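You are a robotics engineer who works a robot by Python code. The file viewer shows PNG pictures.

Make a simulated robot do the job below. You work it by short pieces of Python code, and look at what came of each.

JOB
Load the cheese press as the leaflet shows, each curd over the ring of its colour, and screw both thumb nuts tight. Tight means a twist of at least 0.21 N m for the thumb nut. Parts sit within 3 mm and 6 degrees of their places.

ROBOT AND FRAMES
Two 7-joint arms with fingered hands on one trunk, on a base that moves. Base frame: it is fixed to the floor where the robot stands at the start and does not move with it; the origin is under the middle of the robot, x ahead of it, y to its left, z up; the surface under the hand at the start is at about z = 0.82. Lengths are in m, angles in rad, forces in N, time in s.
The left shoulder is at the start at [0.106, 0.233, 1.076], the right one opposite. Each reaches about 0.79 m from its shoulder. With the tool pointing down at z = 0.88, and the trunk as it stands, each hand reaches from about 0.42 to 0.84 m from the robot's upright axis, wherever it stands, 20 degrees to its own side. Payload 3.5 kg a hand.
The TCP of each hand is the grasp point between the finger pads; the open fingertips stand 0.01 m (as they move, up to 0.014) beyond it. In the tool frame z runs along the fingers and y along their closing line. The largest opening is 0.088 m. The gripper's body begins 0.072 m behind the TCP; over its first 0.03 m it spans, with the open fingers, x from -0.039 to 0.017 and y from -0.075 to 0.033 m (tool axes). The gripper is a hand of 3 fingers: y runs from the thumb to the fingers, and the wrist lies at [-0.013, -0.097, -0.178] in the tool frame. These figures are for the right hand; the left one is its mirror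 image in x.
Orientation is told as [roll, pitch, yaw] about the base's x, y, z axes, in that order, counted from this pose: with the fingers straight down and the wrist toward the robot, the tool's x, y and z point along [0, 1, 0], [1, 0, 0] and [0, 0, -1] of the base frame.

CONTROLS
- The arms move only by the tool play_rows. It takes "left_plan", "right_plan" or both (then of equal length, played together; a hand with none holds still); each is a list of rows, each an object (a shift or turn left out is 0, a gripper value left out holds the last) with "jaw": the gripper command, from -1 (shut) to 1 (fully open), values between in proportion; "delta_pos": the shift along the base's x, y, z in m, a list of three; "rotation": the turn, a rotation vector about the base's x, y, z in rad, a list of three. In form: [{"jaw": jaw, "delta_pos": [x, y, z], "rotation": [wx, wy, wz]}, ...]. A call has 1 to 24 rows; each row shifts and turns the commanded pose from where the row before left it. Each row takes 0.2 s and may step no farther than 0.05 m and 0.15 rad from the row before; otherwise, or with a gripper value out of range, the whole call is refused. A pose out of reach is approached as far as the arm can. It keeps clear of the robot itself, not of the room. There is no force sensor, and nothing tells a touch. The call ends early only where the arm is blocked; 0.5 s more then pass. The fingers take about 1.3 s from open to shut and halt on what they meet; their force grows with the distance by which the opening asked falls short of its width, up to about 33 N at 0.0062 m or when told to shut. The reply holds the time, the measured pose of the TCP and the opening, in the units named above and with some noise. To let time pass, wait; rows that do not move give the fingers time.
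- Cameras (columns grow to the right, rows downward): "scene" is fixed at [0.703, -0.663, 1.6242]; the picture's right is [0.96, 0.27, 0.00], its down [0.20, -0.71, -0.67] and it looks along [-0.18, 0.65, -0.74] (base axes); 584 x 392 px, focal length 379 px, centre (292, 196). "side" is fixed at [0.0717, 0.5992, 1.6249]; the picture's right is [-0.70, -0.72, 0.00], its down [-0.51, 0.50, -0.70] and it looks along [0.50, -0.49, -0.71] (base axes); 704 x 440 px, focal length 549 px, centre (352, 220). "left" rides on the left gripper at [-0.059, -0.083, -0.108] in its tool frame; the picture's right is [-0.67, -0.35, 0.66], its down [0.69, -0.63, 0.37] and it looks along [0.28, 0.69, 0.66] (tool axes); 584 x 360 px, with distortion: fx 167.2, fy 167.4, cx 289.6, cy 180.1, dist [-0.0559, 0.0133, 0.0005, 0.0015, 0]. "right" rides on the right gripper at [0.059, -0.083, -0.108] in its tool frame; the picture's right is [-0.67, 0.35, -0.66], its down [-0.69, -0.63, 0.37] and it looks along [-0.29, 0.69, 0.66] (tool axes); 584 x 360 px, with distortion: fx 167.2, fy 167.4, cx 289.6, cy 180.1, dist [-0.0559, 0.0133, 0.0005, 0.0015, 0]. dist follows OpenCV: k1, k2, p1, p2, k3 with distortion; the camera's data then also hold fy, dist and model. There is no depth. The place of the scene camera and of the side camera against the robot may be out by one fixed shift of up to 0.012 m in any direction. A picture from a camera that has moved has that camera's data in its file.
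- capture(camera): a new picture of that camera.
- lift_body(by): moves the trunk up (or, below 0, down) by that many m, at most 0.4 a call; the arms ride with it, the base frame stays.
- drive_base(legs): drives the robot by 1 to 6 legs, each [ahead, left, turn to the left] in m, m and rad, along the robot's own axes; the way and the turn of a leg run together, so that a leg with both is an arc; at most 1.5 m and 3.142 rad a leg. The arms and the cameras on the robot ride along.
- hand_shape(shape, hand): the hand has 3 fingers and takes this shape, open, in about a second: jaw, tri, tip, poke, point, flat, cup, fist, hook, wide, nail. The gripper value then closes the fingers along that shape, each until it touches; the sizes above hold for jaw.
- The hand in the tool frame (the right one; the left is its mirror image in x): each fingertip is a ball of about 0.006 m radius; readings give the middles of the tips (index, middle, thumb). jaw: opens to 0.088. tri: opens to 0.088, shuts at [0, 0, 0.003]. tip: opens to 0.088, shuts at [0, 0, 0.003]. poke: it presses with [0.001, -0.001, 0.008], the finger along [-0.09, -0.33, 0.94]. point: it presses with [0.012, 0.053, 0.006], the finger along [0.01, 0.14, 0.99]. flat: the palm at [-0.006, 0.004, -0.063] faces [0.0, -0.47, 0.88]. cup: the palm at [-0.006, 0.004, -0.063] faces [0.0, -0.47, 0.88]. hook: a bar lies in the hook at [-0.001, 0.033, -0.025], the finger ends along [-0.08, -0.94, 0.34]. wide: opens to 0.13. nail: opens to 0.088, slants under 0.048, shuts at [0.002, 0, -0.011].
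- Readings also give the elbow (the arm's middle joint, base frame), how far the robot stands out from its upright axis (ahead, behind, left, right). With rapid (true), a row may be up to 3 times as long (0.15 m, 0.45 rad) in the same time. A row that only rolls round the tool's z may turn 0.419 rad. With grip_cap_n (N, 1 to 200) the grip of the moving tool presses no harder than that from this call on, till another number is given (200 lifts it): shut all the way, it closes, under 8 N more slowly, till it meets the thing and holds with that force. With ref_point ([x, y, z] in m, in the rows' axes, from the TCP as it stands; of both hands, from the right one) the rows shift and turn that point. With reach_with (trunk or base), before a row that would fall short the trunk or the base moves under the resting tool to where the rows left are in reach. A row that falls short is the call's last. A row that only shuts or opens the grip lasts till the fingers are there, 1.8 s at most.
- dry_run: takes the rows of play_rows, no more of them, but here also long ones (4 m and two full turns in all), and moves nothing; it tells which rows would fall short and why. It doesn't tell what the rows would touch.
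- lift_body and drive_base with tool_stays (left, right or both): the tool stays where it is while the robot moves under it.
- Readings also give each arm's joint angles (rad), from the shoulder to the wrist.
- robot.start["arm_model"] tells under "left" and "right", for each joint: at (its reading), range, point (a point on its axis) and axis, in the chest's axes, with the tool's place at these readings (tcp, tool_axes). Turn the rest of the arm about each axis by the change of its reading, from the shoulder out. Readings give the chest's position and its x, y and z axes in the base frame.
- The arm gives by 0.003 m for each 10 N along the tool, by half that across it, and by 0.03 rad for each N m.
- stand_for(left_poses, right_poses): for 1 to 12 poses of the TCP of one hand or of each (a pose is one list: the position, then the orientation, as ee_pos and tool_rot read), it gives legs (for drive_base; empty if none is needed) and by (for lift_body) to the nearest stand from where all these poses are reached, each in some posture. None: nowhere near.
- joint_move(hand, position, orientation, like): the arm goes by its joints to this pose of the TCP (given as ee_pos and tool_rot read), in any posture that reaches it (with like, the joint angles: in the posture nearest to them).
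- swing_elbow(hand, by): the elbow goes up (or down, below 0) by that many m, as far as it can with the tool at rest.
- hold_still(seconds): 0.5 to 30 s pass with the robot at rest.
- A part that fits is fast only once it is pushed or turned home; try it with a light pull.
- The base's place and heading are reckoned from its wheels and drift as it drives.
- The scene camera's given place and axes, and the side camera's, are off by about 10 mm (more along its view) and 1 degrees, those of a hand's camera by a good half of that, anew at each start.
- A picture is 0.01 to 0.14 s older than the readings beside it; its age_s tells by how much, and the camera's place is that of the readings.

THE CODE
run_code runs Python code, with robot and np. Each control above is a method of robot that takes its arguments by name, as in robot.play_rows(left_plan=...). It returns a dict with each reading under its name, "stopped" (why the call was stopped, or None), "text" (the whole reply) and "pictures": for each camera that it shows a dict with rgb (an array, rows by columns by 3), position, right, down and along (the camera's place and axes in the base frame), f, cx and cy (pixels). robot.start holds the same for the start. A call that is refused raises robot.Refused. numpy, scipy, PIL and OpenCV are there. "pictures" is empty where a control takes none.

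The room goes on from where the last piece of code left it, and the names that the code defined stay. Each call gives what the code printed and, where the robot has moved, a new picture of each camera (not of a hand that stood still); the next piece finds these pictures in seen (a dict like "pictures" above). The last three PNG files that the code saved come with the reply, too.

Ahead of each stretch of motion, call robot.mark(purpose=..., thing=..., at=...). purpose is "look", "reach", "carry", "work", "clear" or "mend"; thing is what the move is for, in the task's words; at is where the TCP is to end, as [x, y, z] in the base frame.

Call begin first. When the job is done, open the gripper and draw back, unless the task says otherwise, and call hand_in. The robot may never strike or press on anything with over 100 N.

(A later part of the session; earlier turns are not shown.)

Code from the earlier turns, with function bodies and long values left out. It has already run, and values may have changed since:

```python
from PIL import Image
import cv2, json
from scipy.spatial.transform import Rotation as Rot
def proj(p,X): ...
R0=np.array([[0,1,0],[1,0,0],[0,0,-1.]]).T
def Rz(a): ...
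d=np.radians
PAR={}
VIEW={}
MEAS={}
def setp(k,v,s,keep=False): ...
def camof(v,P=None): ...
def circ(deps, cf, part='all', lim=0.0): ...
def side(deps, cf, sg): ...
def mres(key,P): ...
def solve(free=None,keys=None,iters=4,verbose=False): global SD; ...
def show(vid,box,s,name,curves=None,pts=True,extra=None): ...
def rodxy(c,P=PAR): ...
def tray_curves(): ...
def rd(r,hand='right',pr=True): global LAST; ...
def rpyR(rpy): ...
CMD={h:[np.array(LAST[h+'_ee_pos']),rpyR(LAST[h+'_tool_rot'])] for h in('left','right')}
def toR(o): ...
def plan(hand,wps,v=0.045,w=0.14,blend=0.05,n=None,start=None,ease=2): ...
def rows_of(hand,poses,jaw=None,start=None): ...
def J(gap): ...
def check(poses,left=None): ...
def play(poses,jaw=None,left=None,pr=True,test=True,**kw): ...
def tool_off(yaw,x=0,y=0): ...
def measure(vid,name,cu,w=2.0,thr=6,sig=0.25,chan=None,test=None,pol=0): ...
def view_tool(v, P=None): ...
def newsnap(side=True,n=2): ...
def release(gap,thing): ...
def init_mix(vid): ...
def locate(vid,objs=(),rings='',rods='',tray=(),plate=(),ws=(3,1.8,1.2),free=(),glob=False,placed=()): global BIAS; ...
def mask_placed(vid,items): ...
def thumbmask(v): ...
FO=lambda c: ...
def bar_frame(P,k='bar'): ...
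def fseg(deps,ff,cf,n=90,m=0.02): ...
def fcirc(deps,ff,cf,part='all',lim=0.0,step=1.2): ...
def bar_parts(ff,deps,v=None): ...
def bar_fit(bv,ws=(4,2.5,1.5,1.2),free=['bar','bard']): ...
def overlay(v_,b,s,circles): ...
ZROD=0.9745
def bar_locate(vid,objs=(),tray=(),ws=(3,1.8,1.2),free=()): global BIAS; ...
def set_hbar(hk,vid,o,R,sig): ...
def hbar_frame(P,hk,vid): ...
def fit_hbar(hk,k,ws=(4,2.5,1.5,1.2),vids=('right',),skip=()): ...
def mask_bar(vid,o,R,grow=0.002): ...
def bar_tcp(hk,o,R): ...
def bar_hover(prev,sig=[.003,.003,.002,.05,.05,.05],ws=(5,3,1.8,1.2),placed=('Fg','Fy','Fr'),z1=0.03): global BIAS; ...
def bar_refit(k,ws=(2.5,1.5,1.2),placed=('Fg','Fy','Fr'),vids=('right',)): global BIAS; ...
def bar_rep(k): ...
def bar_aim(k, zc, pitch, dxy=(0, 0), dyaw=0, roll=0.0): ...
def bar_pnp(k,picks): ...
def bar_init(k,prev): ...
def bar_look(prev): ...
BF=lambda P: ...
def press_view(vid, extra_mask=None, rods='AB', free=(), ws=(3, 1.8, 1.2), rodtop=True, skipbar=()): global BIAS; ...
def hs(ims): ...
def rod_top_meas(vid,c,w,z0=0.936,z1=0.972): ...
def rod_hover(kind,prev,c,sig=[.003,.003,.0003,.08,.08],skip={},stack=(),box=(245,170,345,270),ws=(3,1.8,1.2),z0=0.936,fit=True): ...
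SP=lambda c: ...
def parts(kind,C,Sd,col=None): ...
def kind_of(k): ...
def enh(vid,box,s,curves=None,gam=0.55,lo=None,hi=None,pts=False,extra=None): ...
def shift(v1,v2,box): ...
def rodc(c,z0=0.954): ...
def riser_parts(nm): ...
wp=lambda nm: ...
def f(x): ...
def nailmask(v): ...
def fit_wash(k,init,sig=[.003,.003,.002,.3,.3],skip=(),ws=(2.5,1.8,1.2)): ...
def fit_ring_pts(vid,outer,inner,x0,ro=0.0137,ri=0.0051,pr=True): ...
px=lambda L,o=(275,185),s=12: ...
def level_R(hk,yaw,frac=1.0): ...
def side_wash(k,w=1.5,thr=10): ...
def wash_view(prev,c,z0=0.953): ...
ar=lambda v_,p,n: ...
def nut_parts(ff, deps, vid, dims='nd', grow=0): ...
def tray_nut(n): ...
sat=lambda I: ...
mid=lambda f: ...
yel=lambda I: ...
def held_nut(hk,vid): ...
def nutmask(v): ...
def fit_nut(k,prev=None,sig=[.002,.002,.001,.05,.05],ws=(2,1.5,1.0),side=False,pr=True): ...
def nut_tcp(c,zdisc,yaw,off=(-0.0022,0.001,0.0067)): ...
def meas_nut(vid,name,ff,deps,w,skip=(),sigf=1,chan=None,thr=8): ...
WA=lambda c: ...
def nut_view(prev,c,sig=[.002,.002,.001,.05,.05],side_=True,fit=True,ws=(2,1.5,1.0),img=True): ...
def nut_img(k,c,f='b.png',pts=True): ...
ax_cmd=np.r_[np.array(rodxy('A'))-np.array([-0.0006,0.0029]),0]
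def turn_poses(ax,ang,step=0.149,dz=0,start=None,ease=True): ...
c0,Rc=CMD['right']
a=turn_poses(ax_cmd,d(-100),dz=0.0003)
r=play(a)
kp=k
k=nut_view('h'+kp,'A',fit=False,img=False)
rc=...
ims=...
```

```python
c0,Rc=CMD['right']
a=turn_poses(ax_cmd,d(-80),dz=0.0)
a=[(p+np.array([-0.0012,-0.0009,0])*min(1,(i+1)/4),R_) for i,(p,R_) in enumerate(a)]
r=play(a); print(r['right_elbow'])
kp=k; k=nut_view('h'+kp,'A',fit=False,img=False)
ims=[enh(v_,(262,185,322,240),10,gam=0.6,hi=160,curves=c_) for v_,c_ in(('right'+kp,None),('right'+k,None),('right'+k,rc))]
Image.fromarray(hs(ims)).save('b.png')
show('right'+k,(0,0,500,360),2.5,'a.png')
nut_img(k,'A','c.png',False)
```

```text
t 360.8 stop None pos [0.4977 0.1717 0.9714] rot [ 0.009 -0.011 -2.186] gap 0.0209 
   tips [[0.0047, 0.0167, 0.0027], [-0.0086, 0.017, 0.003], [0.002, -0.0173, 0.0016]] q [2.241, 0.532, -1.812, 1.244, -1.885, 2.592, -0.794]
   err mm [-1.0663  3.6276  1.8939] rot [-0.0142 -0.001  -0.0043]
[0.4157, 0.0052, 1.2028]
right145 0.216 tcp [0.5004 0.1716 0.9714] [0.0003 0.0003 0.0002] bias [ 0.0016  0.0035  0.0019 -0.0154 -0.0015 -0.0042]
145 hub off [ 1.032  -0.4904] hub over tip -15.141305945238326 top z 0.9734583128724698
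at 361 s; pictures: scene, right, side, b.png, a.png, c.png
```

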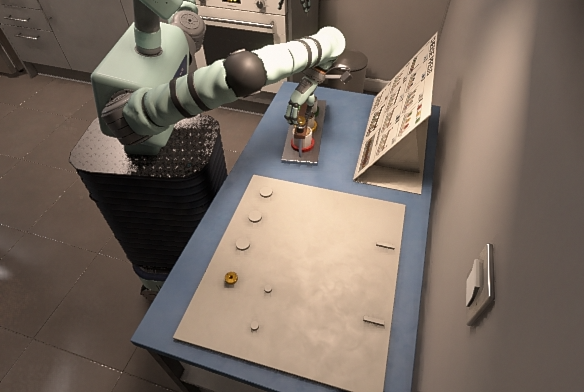

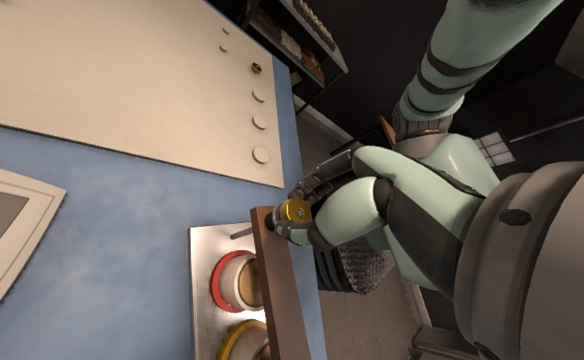

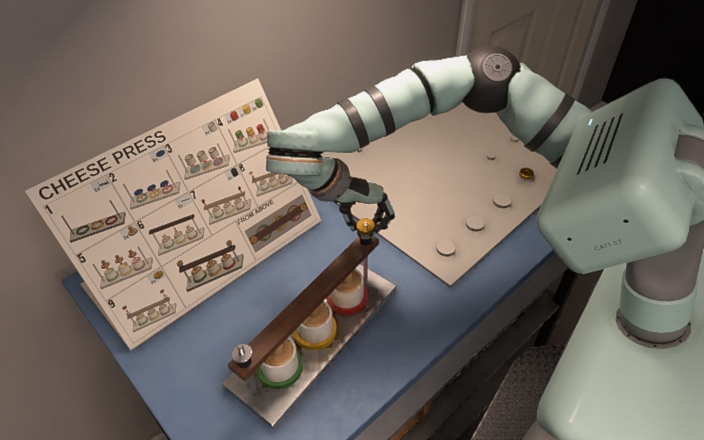

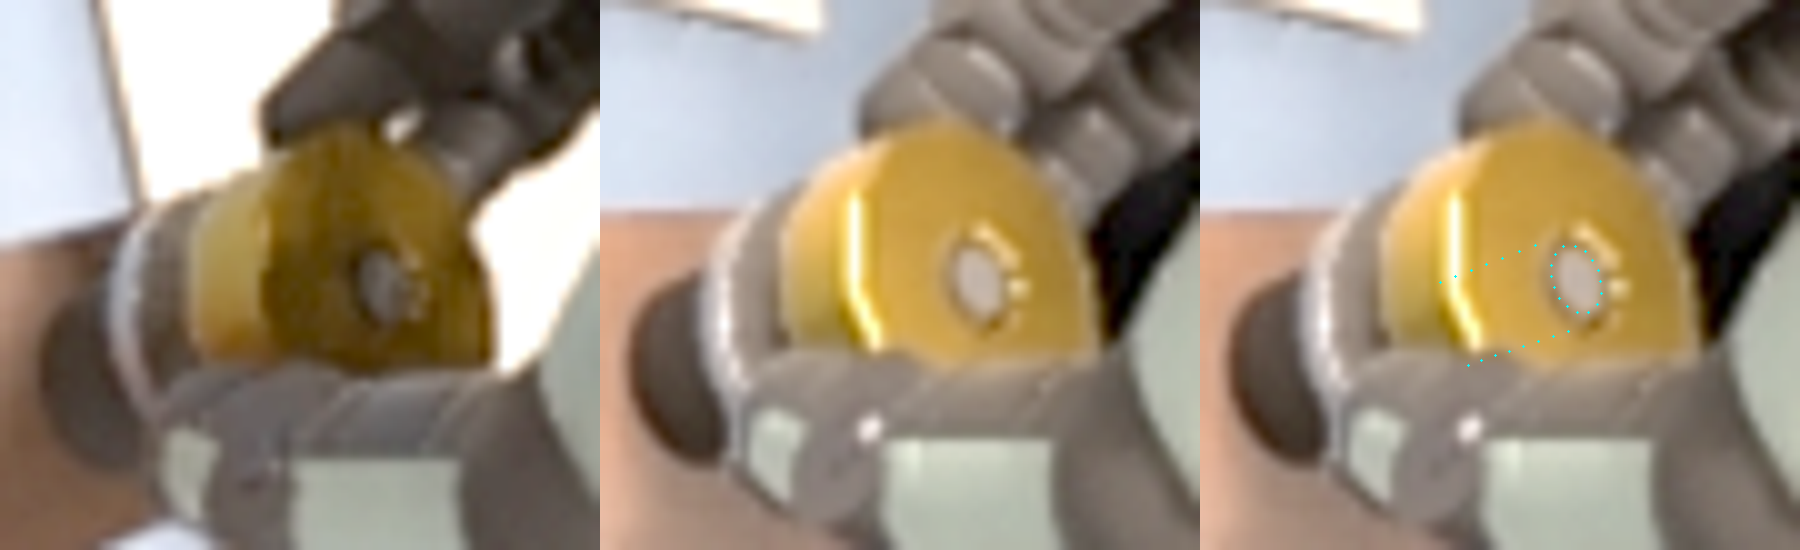

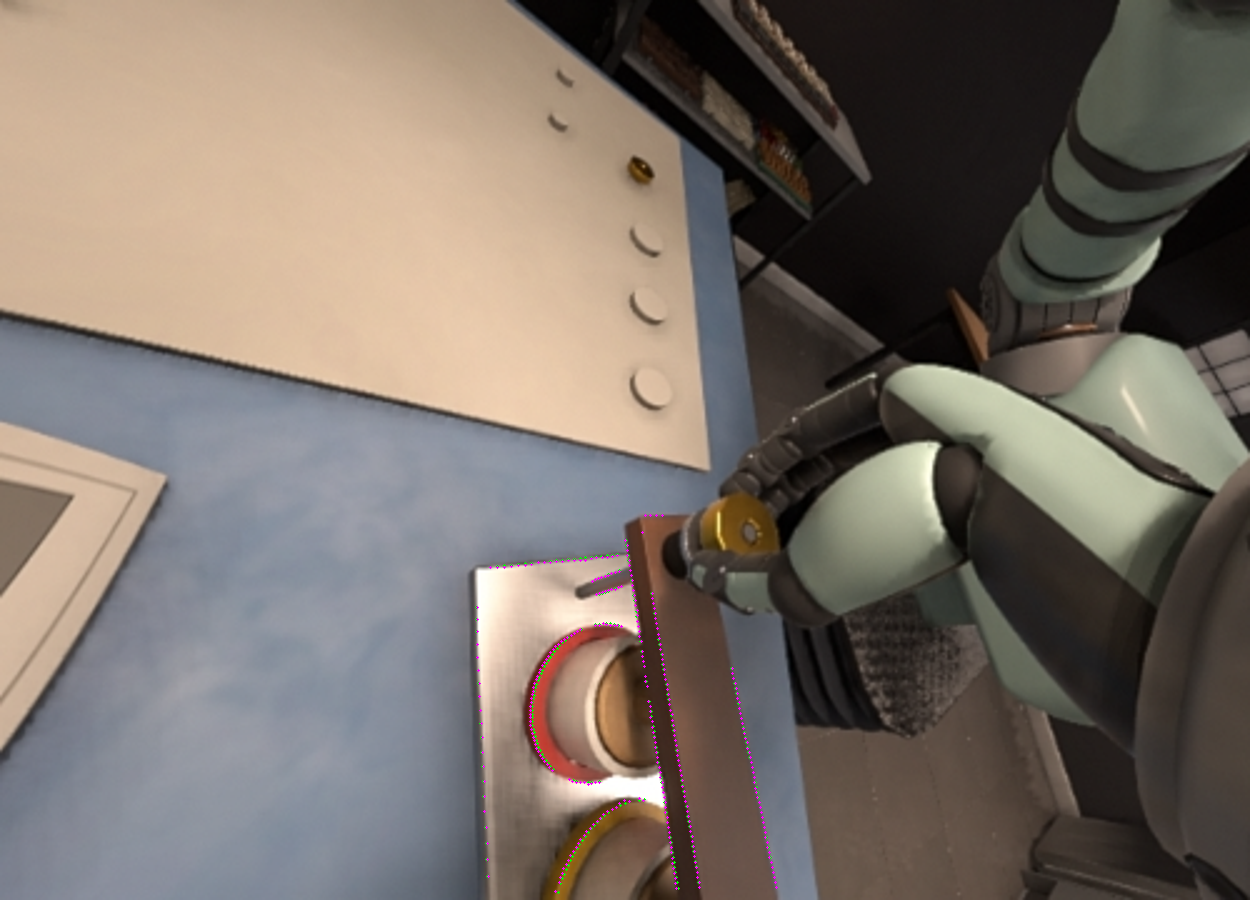

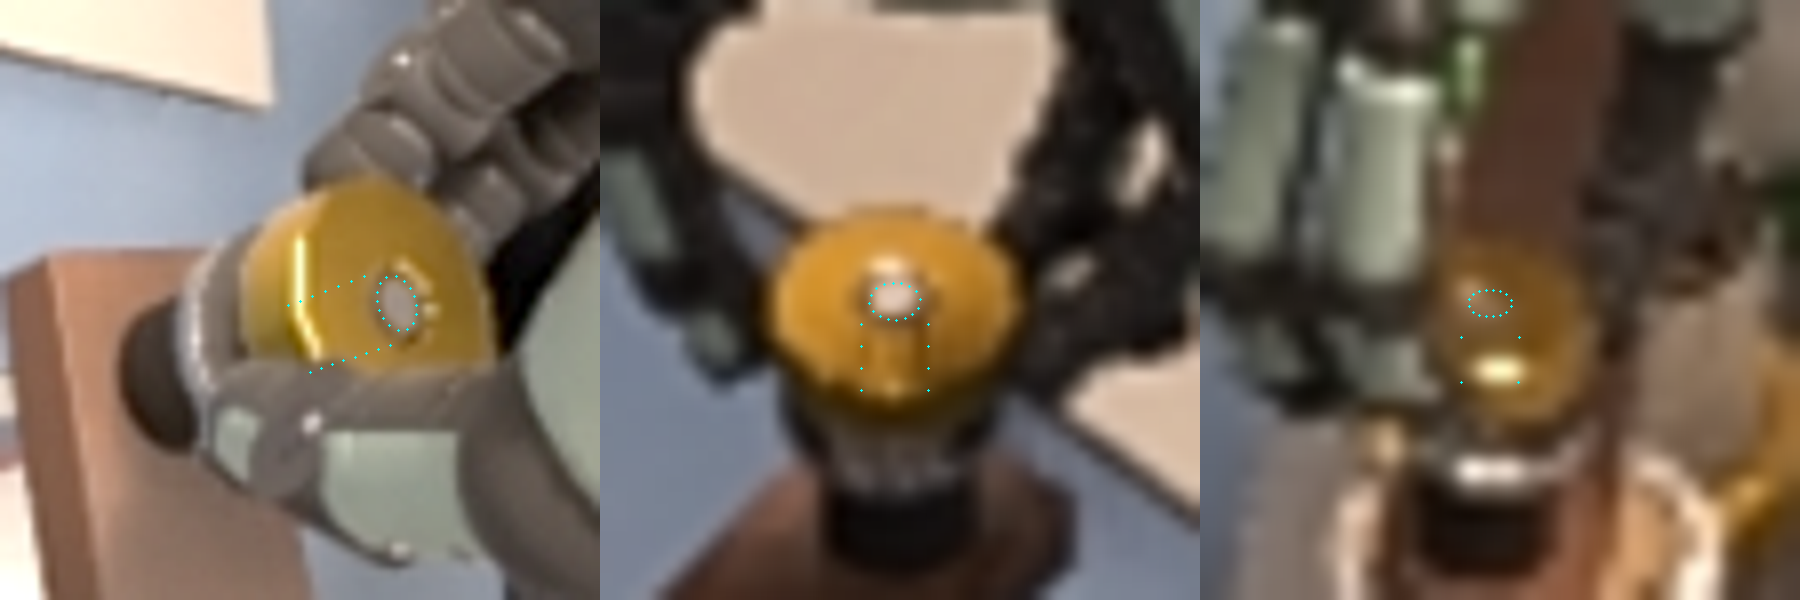

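```python
def edge_z(sv,c,z0,r=0.0146,w=2.0):
    # height of the nut's top from its far rim in a fixed picture
    setp('zz',[z0],0.01)
    cu=circ(['zz'],lambda P:(*rodxy(c,P),P['zz'][0],r),'far',0.88)
    cu['ts']=(lambda v,q=camof(VIEW[sv]):np.arctan2(q['position'][1]-rodxy(c)[1],q['position'][0]-rodxy(c)[0])+np.pi+np.linspace(-0.4,0.4,12))
    for w_ in(w,1.0):
        n=measure(sv,'zz',cu,w_,chan=lambda I:I[...,2],thr=8); solve(['zz'],iters=3)
    MEAS.pop((sv,'zz'),None); return PAR['zz'][0],n
for kk,z in(('135',0.994),('136',0.989),('138',0.9836),('140',0.9795),('141',0.976),('142',0.9743),('143',0.9743),('145',0.974)):
    print(kk,np.round(edge_z('side'+kk,'A',z),5))
ims=[show('side'+kk,ar('side143',np.r_[rodxy('A'),0.97],14),20,None,pts=False) for kk in('143','145')]
Image.fromarray(hs(ims)).save('a.png')
```

```text
135 [ 0.9967 12.    ]
136 [ 0.99 12.  ]
138 [ 0.9852 12.    ]
140 [ 0.9809 12.    ]
141 [ 0.9775 12.    ]
142 [ 0.9761 12.    ]
143 [ 0.9761 12.    ]
145 [ 0.9759 12.    ]
at 361 s; pictures: a.png
```

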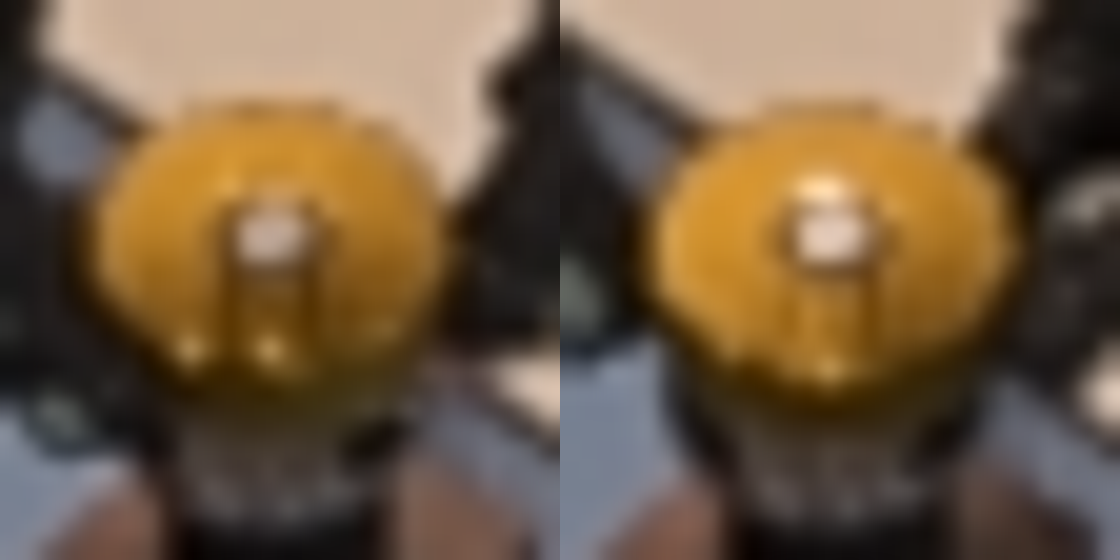

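```python
def roll_poses(ang,step,p_end=None,p_first=None,start=None,first=0.14):
    # a roll about the tool's z; only the first and last (slow) rows shift
    c0,Rc=start or CMD['right']; s=np.sign(ang); n=int(np.ceil((abs(ang)-2*first)/step))
    st=[first]+[(abs(ang)-2*first)/n]*n+[first]; u=np.cumsum(st)*s
    p1=c0 if p_first is None else np.array(p_first); p2=p1 if p_end is None else np.array(p_end)
    return [((p1 if i<len(u)-1 else p2).copy(),Rz(a)@Rc) for i,a in enumerate(u)]
AXA=np.array(rodxy('A'))-np.array([0.00065,0.0029])
c0,Rc=CMD['right']
a=[(c0,Rc)]+roll_poses(np.pi,0.36,p_first=np.r_[AXA,0.9712])
rows=rows_of('right',a); rows[0]={'jaw':J(0.037)}
def play_raw(rows,last,pr=True,**kw):
    r=rd(robot.play_rows(right_plan=rows,**kw),pr=pr)
    if r['stopped']: print(r['text']); raise RuntimeError('stopped: '+str(r['stopped']))
    CMD['right']=[last[0].copy(),last[1].copy()]
    if pr: print('   err mm',(np.array(r['right_ee_pos'])-CMD['right'][0])*1000,'rot',Rot.from_matrix(rpyR(r['right_tool_rot'])@CMD['right'][1].T).as_rotvec())
    return r
print(check(a)); print(len(rows),rows[2])
r=play_raw(rows,a[-1])
k=newsnap(); vid='right'+k; init_mix(vid)
press_view(vid,extra_mask=[(*rodxy(c),0.933,0.976,0.016) for c in 'AB'])
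T,R=view_tool(vid); print(k,'rod in tool',R.T@(np.r_[rodxy('A'),0.9695]-T),edge_z('side'+k,'A',0.976))
nut_img(k,'A','c.png',False)
```

```text
every row is in reach
11 {'delta_pos': [0.0, 0.0, 0.0], 'rotation': [0.0, 0.0, 0.35769908169872405]}
t 364.2 stop None pos [0.4947 0.1729 0.9715] rot [-0.002 -0.001  0.958] gap 0.0358 
   tips [[0.0057, 0.0249, 0.0041], [-0.01, 0.0249, 0.0036], [0.0007, -0.0246, 0.0032]] q [2.133, 1.197, -1.627, 2.108, -1.88, 0.953, -2.688]
   err mm [-0.639   3.4965  0.3   ] rot [-0.0003 -0.0022 -0.0019]
right146 0.311 tcp [0.496  0.1717 0.9719] [0.0003 0.0002 0.0003] bias [ 0.0007  0.0023  0.0007  0.0044 -0.0052 -0.0094]
146 rod in tool [0.0004 0.0005 0.0024] (np.float64(0.9758240570143877), 12)
at 364 s; pictures: scene, right, side, c.png
```

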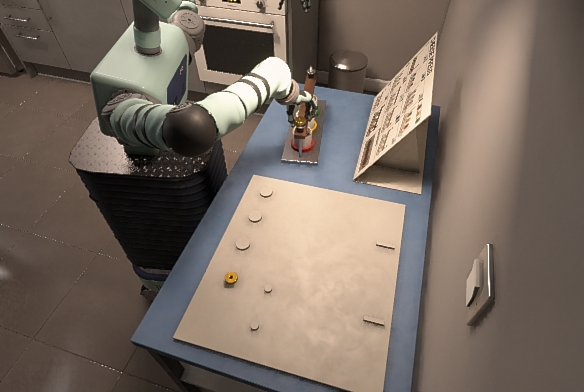

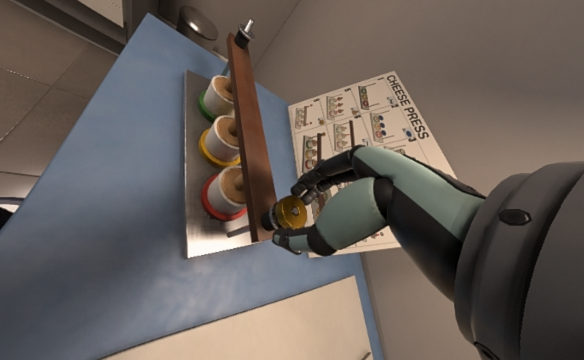

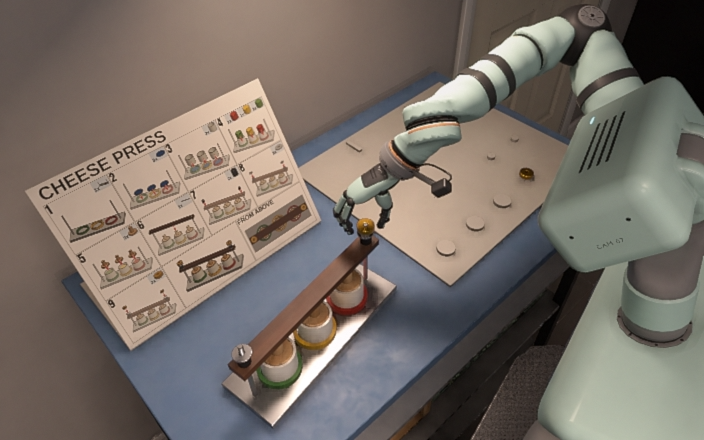

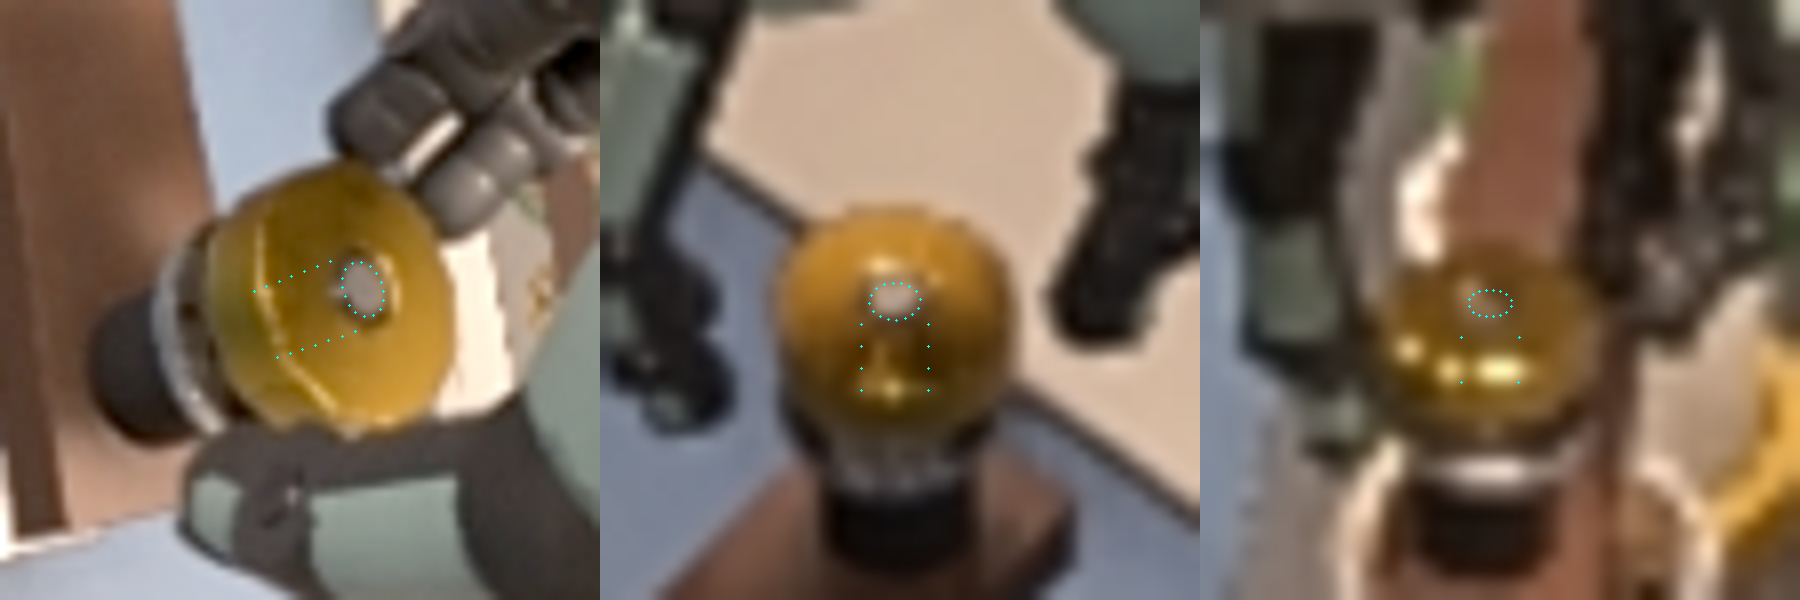

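```python
def drive(ang,feed=0.001,cap=10,step=0.25,pr=False,close=True):
    c0,Rc=CMD['right']
    a=[(c0,Rc)]+roll_poses(-ang,step,p_first=c0-[0,0,feed])
    rows=rows_of('right',a); rows[0]={'jaw':-1.0}
    if not close: rows=rows[1:]
    t=check(a)
    if 'every row' not in t: raise RuntimeError(t)
    return play_raw(rows,a[-1],pr=pr,grip_cap_n=cap)
def back(ang,p,gap=0.037,step=0.36,pr=False):
    c0,Rc=CMD['right']
    a=[(c0,Rc)]+roll_poses(ang,step,p_first=p)
    rows=rows_of('right',a); rows[0]={'jaw':J(gap)}
    t=check(a)
    if 'every row' not in t: raise RuntimeError(t)
    return play_raw(rows,a[-1],pr=pr)
def look(c,z0,f='c.png'):
    k=newsnap(); vid='right'+k; init_mix(vid)
    press_view(vid,extra_mask=[(*rodxy(c_),0.933,0.976,0.016) for c_ in 'AB'])
    T,R=view_tool(vid); print(k,'rod in tool',R.T@(np.r_[rodxy(c),z0-0.0045]-T),'side z',np.round(edge_z('side'+k,c,z0+0.0017),5))
    if f: nut_img(k,c,f,False)
    return k
r=drive(np.pi,feed=0.0012,pr=True)
k=look('A',0.9735,'b.png')
r=back(np.pi,np.r_[AXA,0.9708],pr=True)
k=look('A',0.9735)
```

```text
t 368.1 stop None pos [0.4933 0.1741 0.9709] rot [ 0.009 -0.007 -2.183] gap 0.0192 
   tips [[0.0061, 0.0176, 0.0044], [-0.0097, 0.0151, 0.0026], [0.0011, -0.0185, 0.0023]] q [2.232, 0.534, -1.799, 1.258, -1.874, 2.574, -0.766]
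   err mm [-2.039   4.6965  0.9   ] rot [-0.0109 -0.0034 -0.0013]
right147 0.213 tcp [0.4962 0.1741 0.9708] [0.0003 0.0003 0.0002] bias [ 0.0009  0.0047  0.0008 -0.0132 -0.0039 -0.0026]
147 rod in tool [0.0008 0.0016 0.0018] side z [ 0.9751 12.    ]
t 371.6 stop None pos [0.4954 0.1727 0.9734] rot [ 0.004 -0.009  0.956] gap 0.0376 
   tips [[0.0051, 0.0234, 0.0028], [-0.0094, 0.0244, 0.0032], [0.0004, -0.0245, 0.0024]] q [2.135, 1.199, -1.632, 2.11, -1.881, 0.941, -2.676]
   err mm [0.061  3.2965 2.6   ] rot [ 0.0097 -0.0019 -0.0039]
right148 0.23 tcp [0.4948 0.1716 0.972 ] [0.0003 0.0002 0.0003] bias [-0.0006  0.0022  0.0012  0.008  -0.0037 -0.0053]
148 rod in tool [-0.0006  0.0012  0.003 ] side z [ 0.975 12.   ]
at 372 s; pictures: scene, side, b.png, c.png
```

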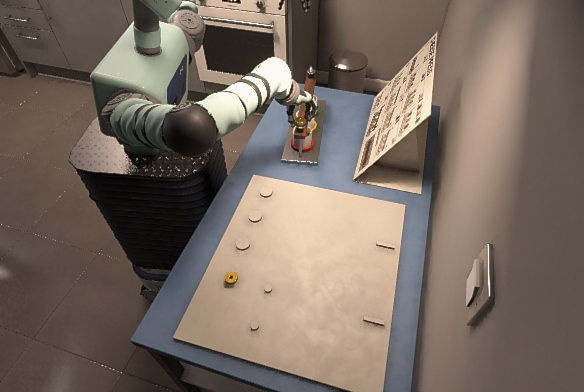

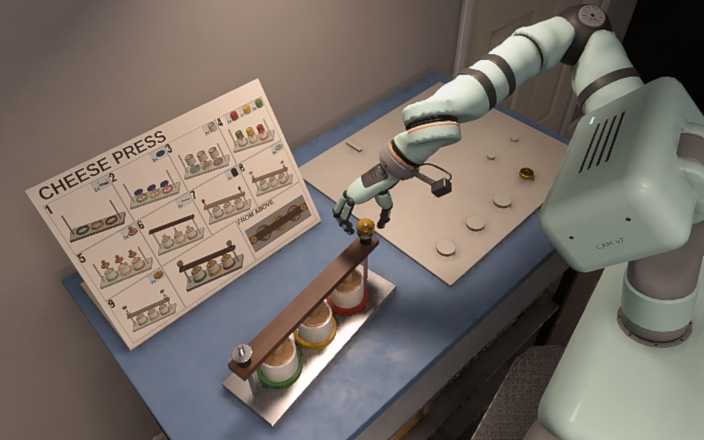

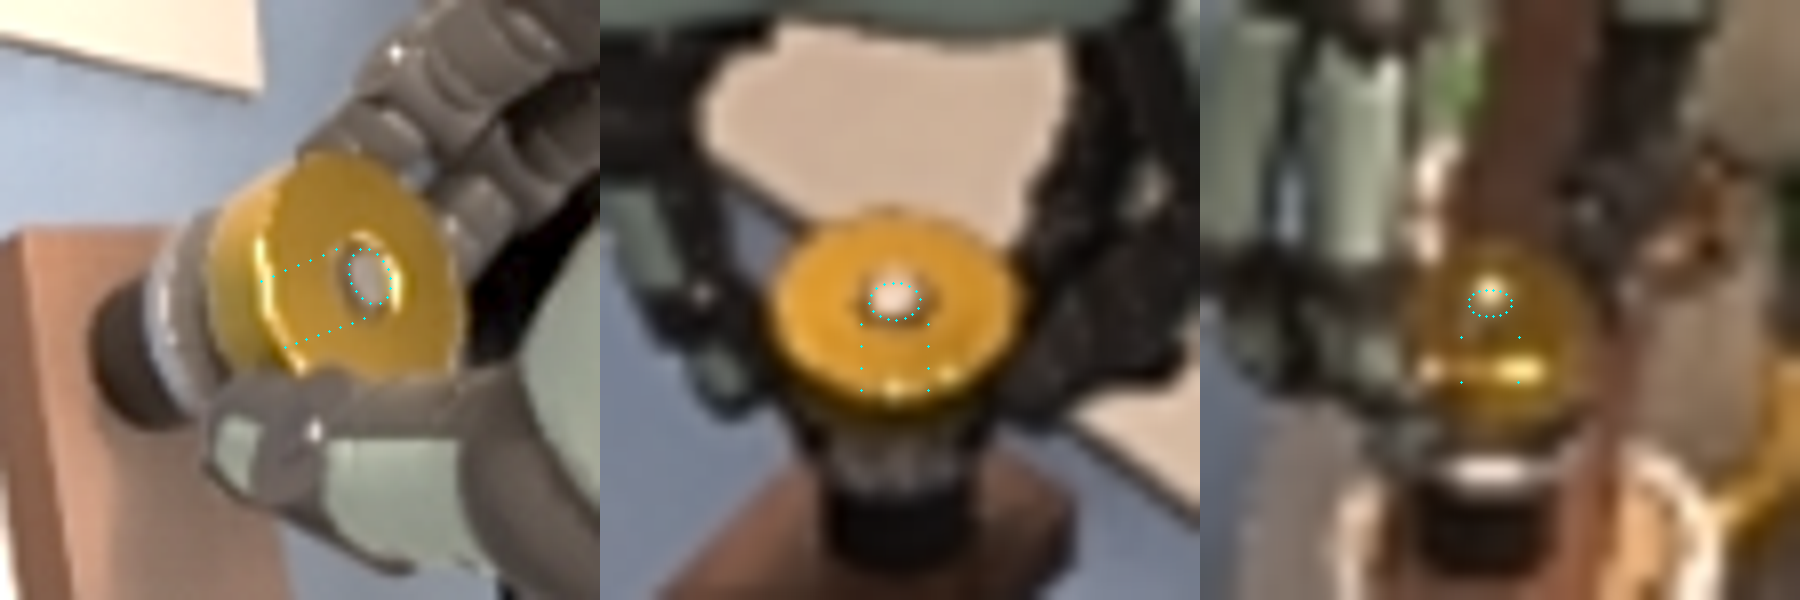

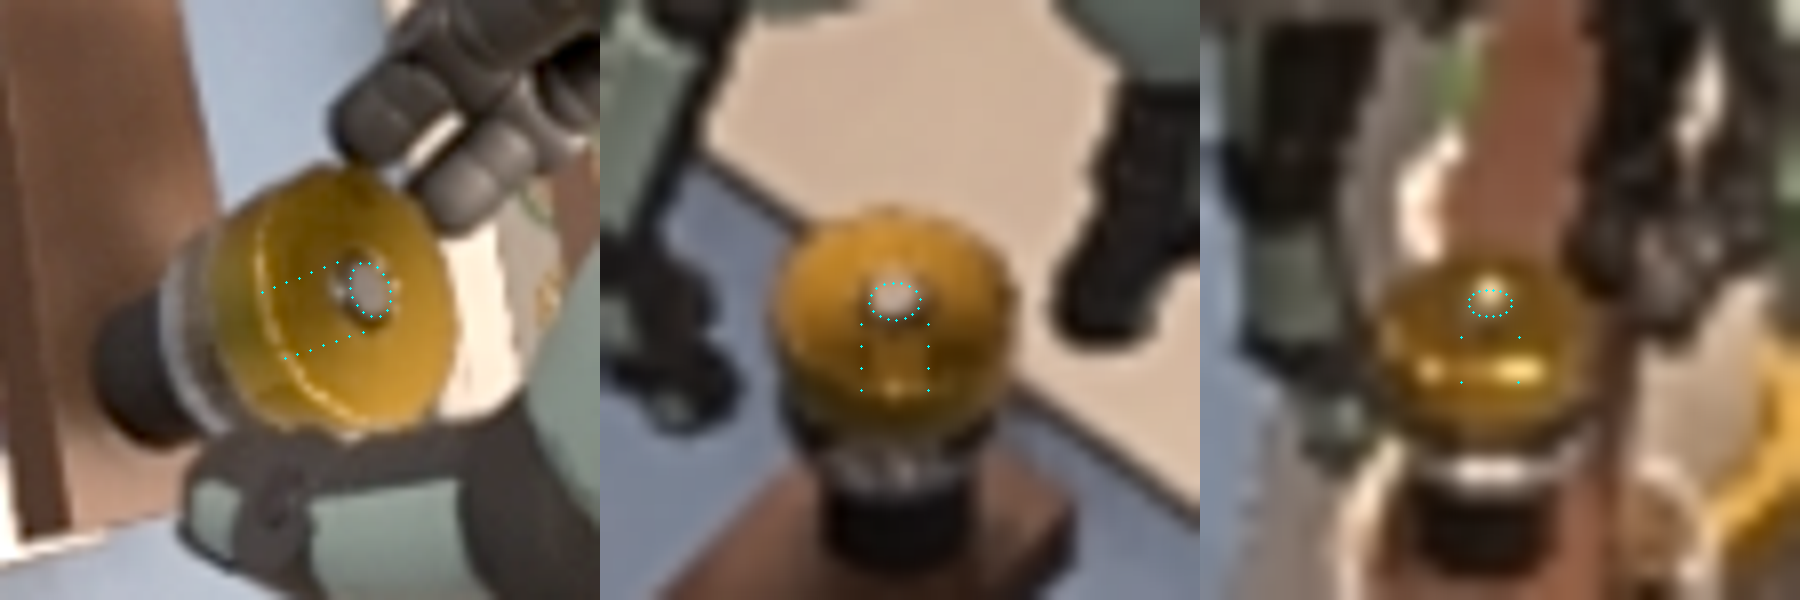

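```python
def farend(k,ref='143'): return shift('side'+ref,'side'+k,(226,340,262,378))
r=drive(np.pi,feed=0.0012); k=look('A',0.9728,None); print(farend(k),r['right_fingertips'],r['right_finger_gap'])
r=back(np.pi,np.r_[AXA,0.9700])
r=drive(np.pi,feed=0.0010); k=look('A',0.9721); print(farend(k),r['right_fingertips'],r['right_finger_gap'])
```

```text
right149 0.207 tcp [0.4968 0.1743 0.9709] [0.0003 0.0003 0.0002] bias [ 0.0014  0.0049  0.0013 -0.0142 -0.0029 -0.004 ]
149 rod in tool [0.0005 0.0021 0.0026] side z [ 0.974 12.   ]
[-0.0125  0.1425] [[0.0052, 0.0167, 0.0031], [-0.0093, 0.0148, 0.0029], [0.0009, -0.0189, 0.0026]] 0.0205
right150 0.213 tcp [0.4965 0.1735 0.9694] [0.0003 0.0003 0.0002] bias [ 0.0012  0.0041  0.0004 -0.0107  0.0008 -0.0098]
150 rod in tool [0.0003 0.0013 0.0018] side z [ 0.9738 12.    ]
[-0.0203  0.1402] [[0.005, 0.0155, 0.0043], [-0.0098, 0.015, 0.003], [0.0003, -0.018, 0.0024]] 0.019
at 383 s; pictures: scene, right, side, c.png
```

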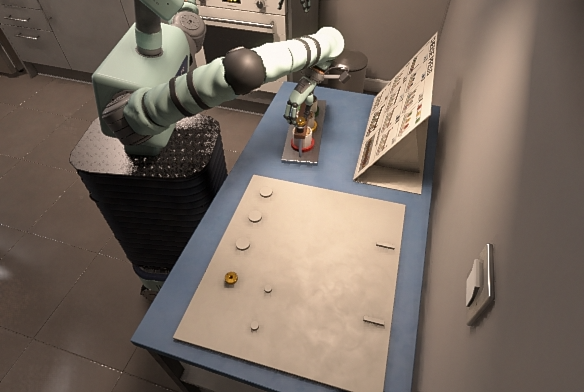

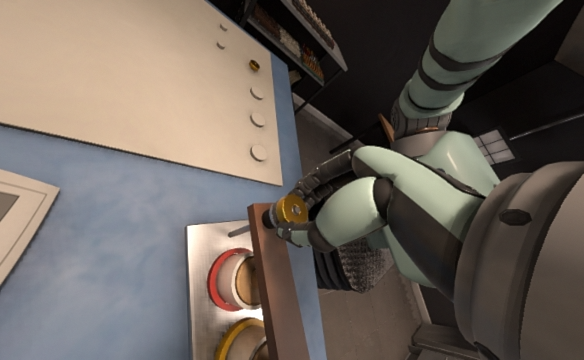

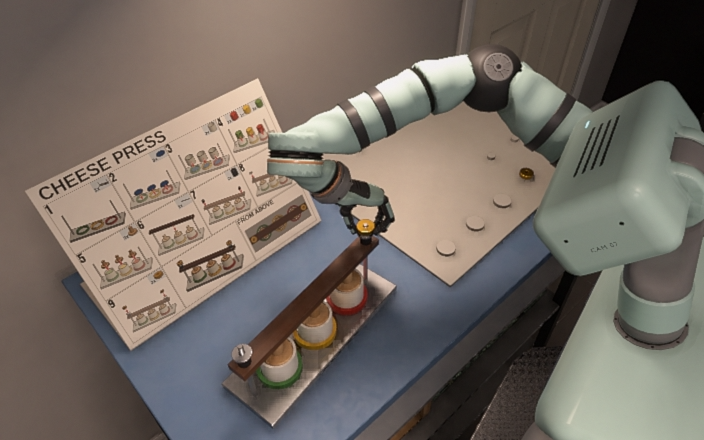

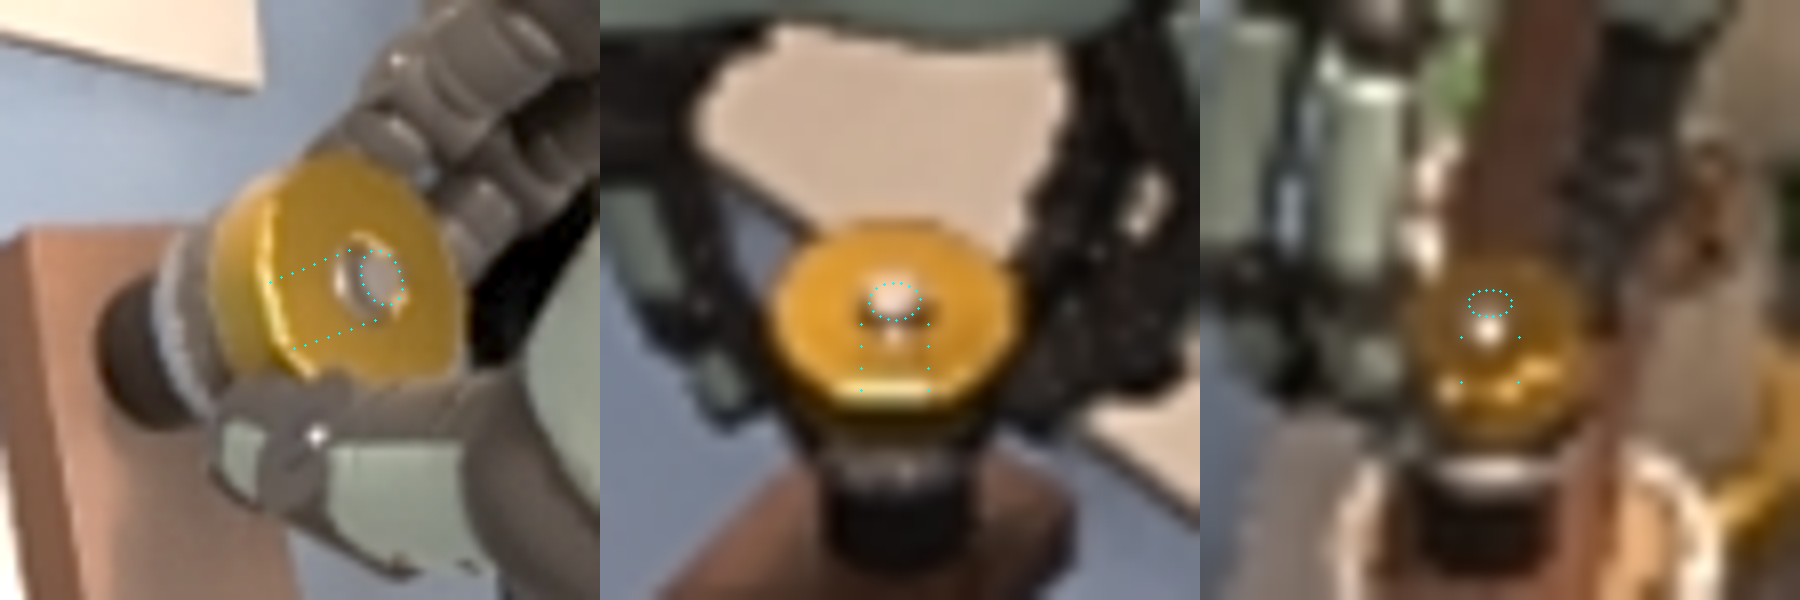

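```python
def rod_nut(key,c): return lambda P:(np.r_[np.array(rodxy(c,P))+P[key][2:4],P[key][0]-P['nd'][1]],np.eye(3),P[key][1])
def fit_rodnut(k,c,z0,openm=False,pr=True,ph=None):
    vid='right'+k; v=VIEW[vid]; m=v['mask']; v['mask']=nutmask(v)
    if openm:
        mm=np.zeros((360,584),np.uint8); cv2.fillPoly(mm,[np.array([(270,232),(279,227),(300,228),(312,224),(320,200),(340,180),(584,150),(584,360),(272,300)],np.int32)],1); v['mask']=mm>0
    key='n'+k; best=None
    for p0 in ([ph] if ph is not None else np.arange(4)*np.pi/24):
        setp(key,[z0,p0,0,0],[0.002,0.2,0.0006,0.0006])
        for w in(1.5,1.0):
            meas_nut(vid,'n',rod_nut(key,c),[key],w,skip=('b','v'))
            solve([key],iters=3)
        e=np.mean(np.minimum(np.concatenate([mres(kk,PAR) for kk in MEAS if kk[0]==vid and kk[1].startswith('n:')])**2,0.25))
        if best is None or e<best[0]: best=(e,PAR[key].copy())
    PAR[key][:]=best[1]
    tip=circ([key+'t'],lambda P:(*(np.array(rodxy(c,P))+P[key+'t']),ZROD,0.003))
    setp(key+'t',[0,0],0.002)
    for w in(1.2,1.0): measure(vid,'ntip',tip,w,chan=lambda I:I[...,2],thr=6); solve([key+'t'],iters=3)
    v['mask']=m; q=camof(v)
    # height from the parallax between nut top and rod tip
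    X1=np.r_[np.array(rodxy(c))+PAR[key][2:4],PAR[key][0]]; X2=np.r_[np.array(rodxy(c))+PAR[key+'t'],ZROD]
    u1,u2=proj(q,np.array([X1,X2])); g=(proj(q,np.array([X2+[0,0,0.001]]))[0]-u2)
    if pr: print(k,PAR[key],'tip',PAR[key+'t'],'top-tip mm',((u1-u2)@g/(g@g)).round(2),'phase deg',np.degrees(PAR[key][1]).round(1)%30,np.sqrt(best[0]).round(2))
for kk,z in(('143',0.9743),('145',0.974),('147',0.9733),('149',0.9726),('150',0.972)): fit_rodnut(kk,'A',z)
for kk,z in(('146',0.974),('148',0.9733)): fit_rodnut(kk,'A',z,True)
wc=lambda z:[circ([],lambda P:(*rodxy('A',P),z,0.0139),'near',0.2),circ([],lambda P:(*rodxy('A',P),z-0.0035,0.0139),'near',0.2)]
Image.fromarray(hs([enh('right'+kk,(258,185,318,240),10,gam=0.7,hi=200,curves=wc(0.9565),pts=True) for kk in('145','148','150')])).save('a.png')
```

```text
143 [ 0.975   0.112  -0.0001  0.0003] tip [-0.      0.0002] top-tip mm 0.51 phase deg 6.4 0.19
145 [ 0.9753  0.079  -0.0001  0.0001] tip [-0.0003  0.0003] top-tip mm 0.58 phase deg 4.5 0.25
147 [ 0.9734  0.1058  0.0002 -0.0003] tip [-0.0001  0.0003] top-tip mm -1.22 phase deg 6.1 0.22
149 [ 0.974  -0.0771 -0.0002  0.0002] tip [-0.0003  0.    ] top-tip mm -0.7 phase deg 25.6 0.23
150 [0.973  0.4568 0.0001 0.    ] tip [-0.  0.] top-tip mm -1.58 phase deg 26.2 0.25
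146 [ 0.9748  0.0403 -0.0001 -0.    ] tip [0.     0.0001] top-tip mm 0.15 phase deg 2.3 0.16
148 [ 0.9739  0.292  -0.     -0.    ] tip [-0.0001  0.0001] top-tip mm -0.55 phase deg 16.7 0.21
at 383 s; pictures: a.png
```

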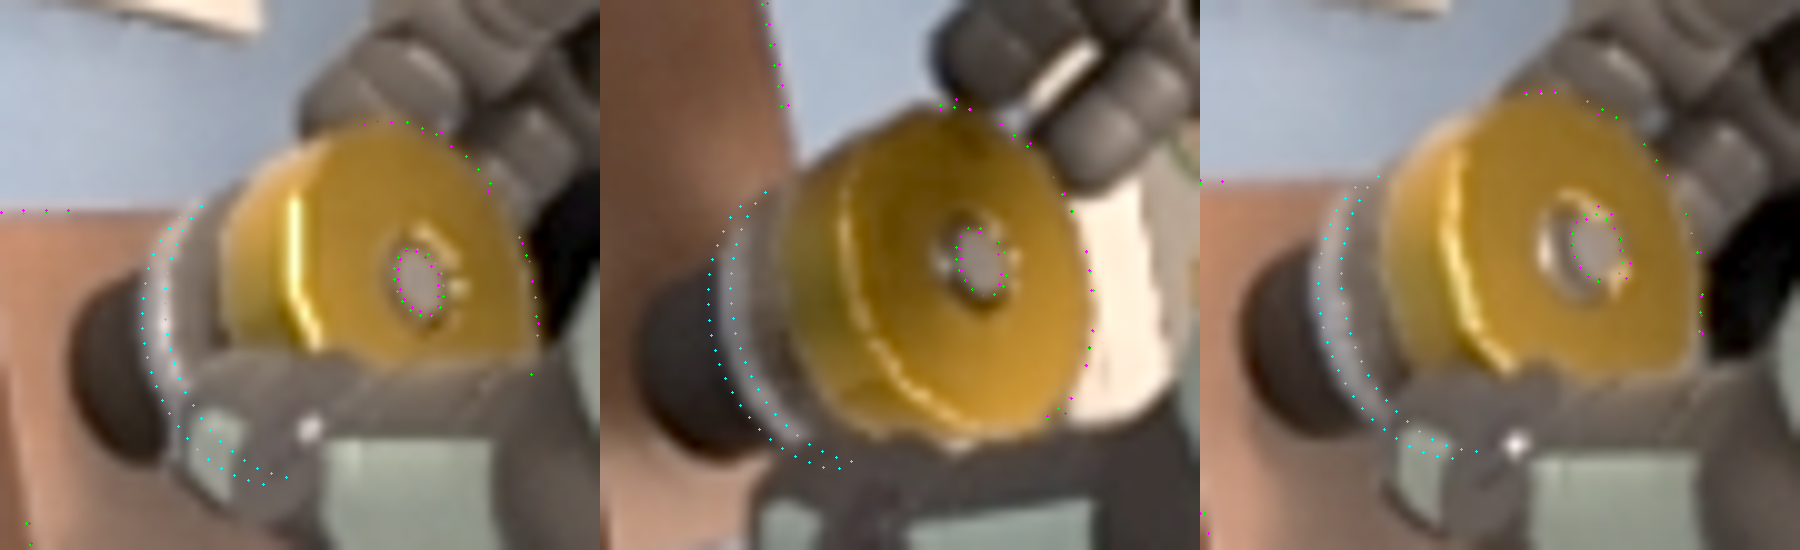

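```python
r=release(0.044,'thumb nut')
c0,Rc=CMD['right']; y=d(-15); Rt=toR(y)
xy=PAR['nut2']-tool_off(y,-0.002,0.001)
Tw=np.r_[xy,0.8565]-np.array([0.001,0.0033,0.001])
robot.mark(purpose='reach',thing='thumb nut',at=[float(xy[0]),float(xy[1]),0.839])
wps=[(c0+[0,0,0.045],d(-115)),((0.49,0.02,1.0),d(-70)),(Tw+[0.005,0.03,0.05],d(-20)),(Tw,Rt)]
a=plan('right',wps,v=0.049,blend=[0.02,0.1,0.03],ease=3)
print(len(a),[p.round(3) for p,_ in a])
r=play(a)
k=newsnap(False); vid='right'+k; init_mix(vid)
mask_placed(vid,[(*PAR[n],0.8267,0.841,0.016) for n in('nut2',)])
locate(vid,[],tray=list(tray_curves()))
m=VIEW[vid]['mask']; VIEW[vid]['mask']=thumbmask(VIEW[vid])
for w in(2,1.2):
    meas_nut(vid,'nut2',tray_nut('nut2'),['nut2','nut2p','nz'],w,chan=lambda I:I[...,2]); solve(['v_'+vid])
T,R=view_tool(vid); print(k,T,'in tool',R.T@(np.r_[PAR['nut2'],0.8364]-T))
Image.fromarray(show(vid,(245,160,345,260),9,None,pts=True,curves=[cu for nm,(cu,_) in nut_parts(tray_nut('nut2'),[],vid).items()])).save('a.png')
```

```text
t 384.9 stop None pos [0.4936 0.1728 0.9685] rot [ 0.    -0.006 -2.191] gap 0.0436 
   tips [[0.0051, 0.0287, 0.0031], [-0.0105, 0.0279, 0.0029], [0.0003, -0.0289, 0.0032]] q [2.269, 0.534, -1.843, 1.26, -1.805, 2.536, -0.754]
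18 [array([0.495, 0.169, 0.978]), array([0.495, 0.169, 0.995]), array([0.495, 0.162, 1.01 ]), array([0.494, 0.14 , 1.011]), array([0.493, 0.114, 1.009]), array([0.492, 0.089, 1.006]), array([0.491, 0.062, 1.003]), array([0.489, 0.034, 0.997]), array([0.486, 0.002, 0.99 ]), array([ 0.482, -0.032,  0.98 ]), array([ 0.477, -0.069,  0.968]), array([ 0.471, -0.108,  0.953]), array([ 0.465, -0.147,  0.939]), array([ 0.459, -0.187,  0.925]), array([ 0.453, -0.226,  0.909]), array([ 0.449, -0.251,  0.885]), array([ 0.447, -0.263,  0.865]), array([ 0.446, -0.269,  0.856])]
t 389.7 stop None pos [ 0.4468 -0.265   0.8566] rot [ 0.    -0.003 -0.273] gap 0.0437 
   tips [[0.0051, 0.0287, 0.0031], [-0.0105, 0.0279, 0.0029], [0.0003, -0.0289, 0.0032]] q [1.95, 2.402, -2.07, 2.358, -2.463, 0.99, -2.342]
   err mm [0.8713 3.9754 1.1   ] rot [-0.0008 -0.0029 -0.0112]
right151 0.066 tcp [ 0.4462 -0.2652  0.8565] bias [ 0.0003  0.0038  0.001  -0.0016 -0.0022 -0.0075]
151 [ 0.4462 -0.265   0.8564] in tool [-0.0024  0.0019  0.02  ]
at 390 s; pictures: scene, right, side, a.png
```

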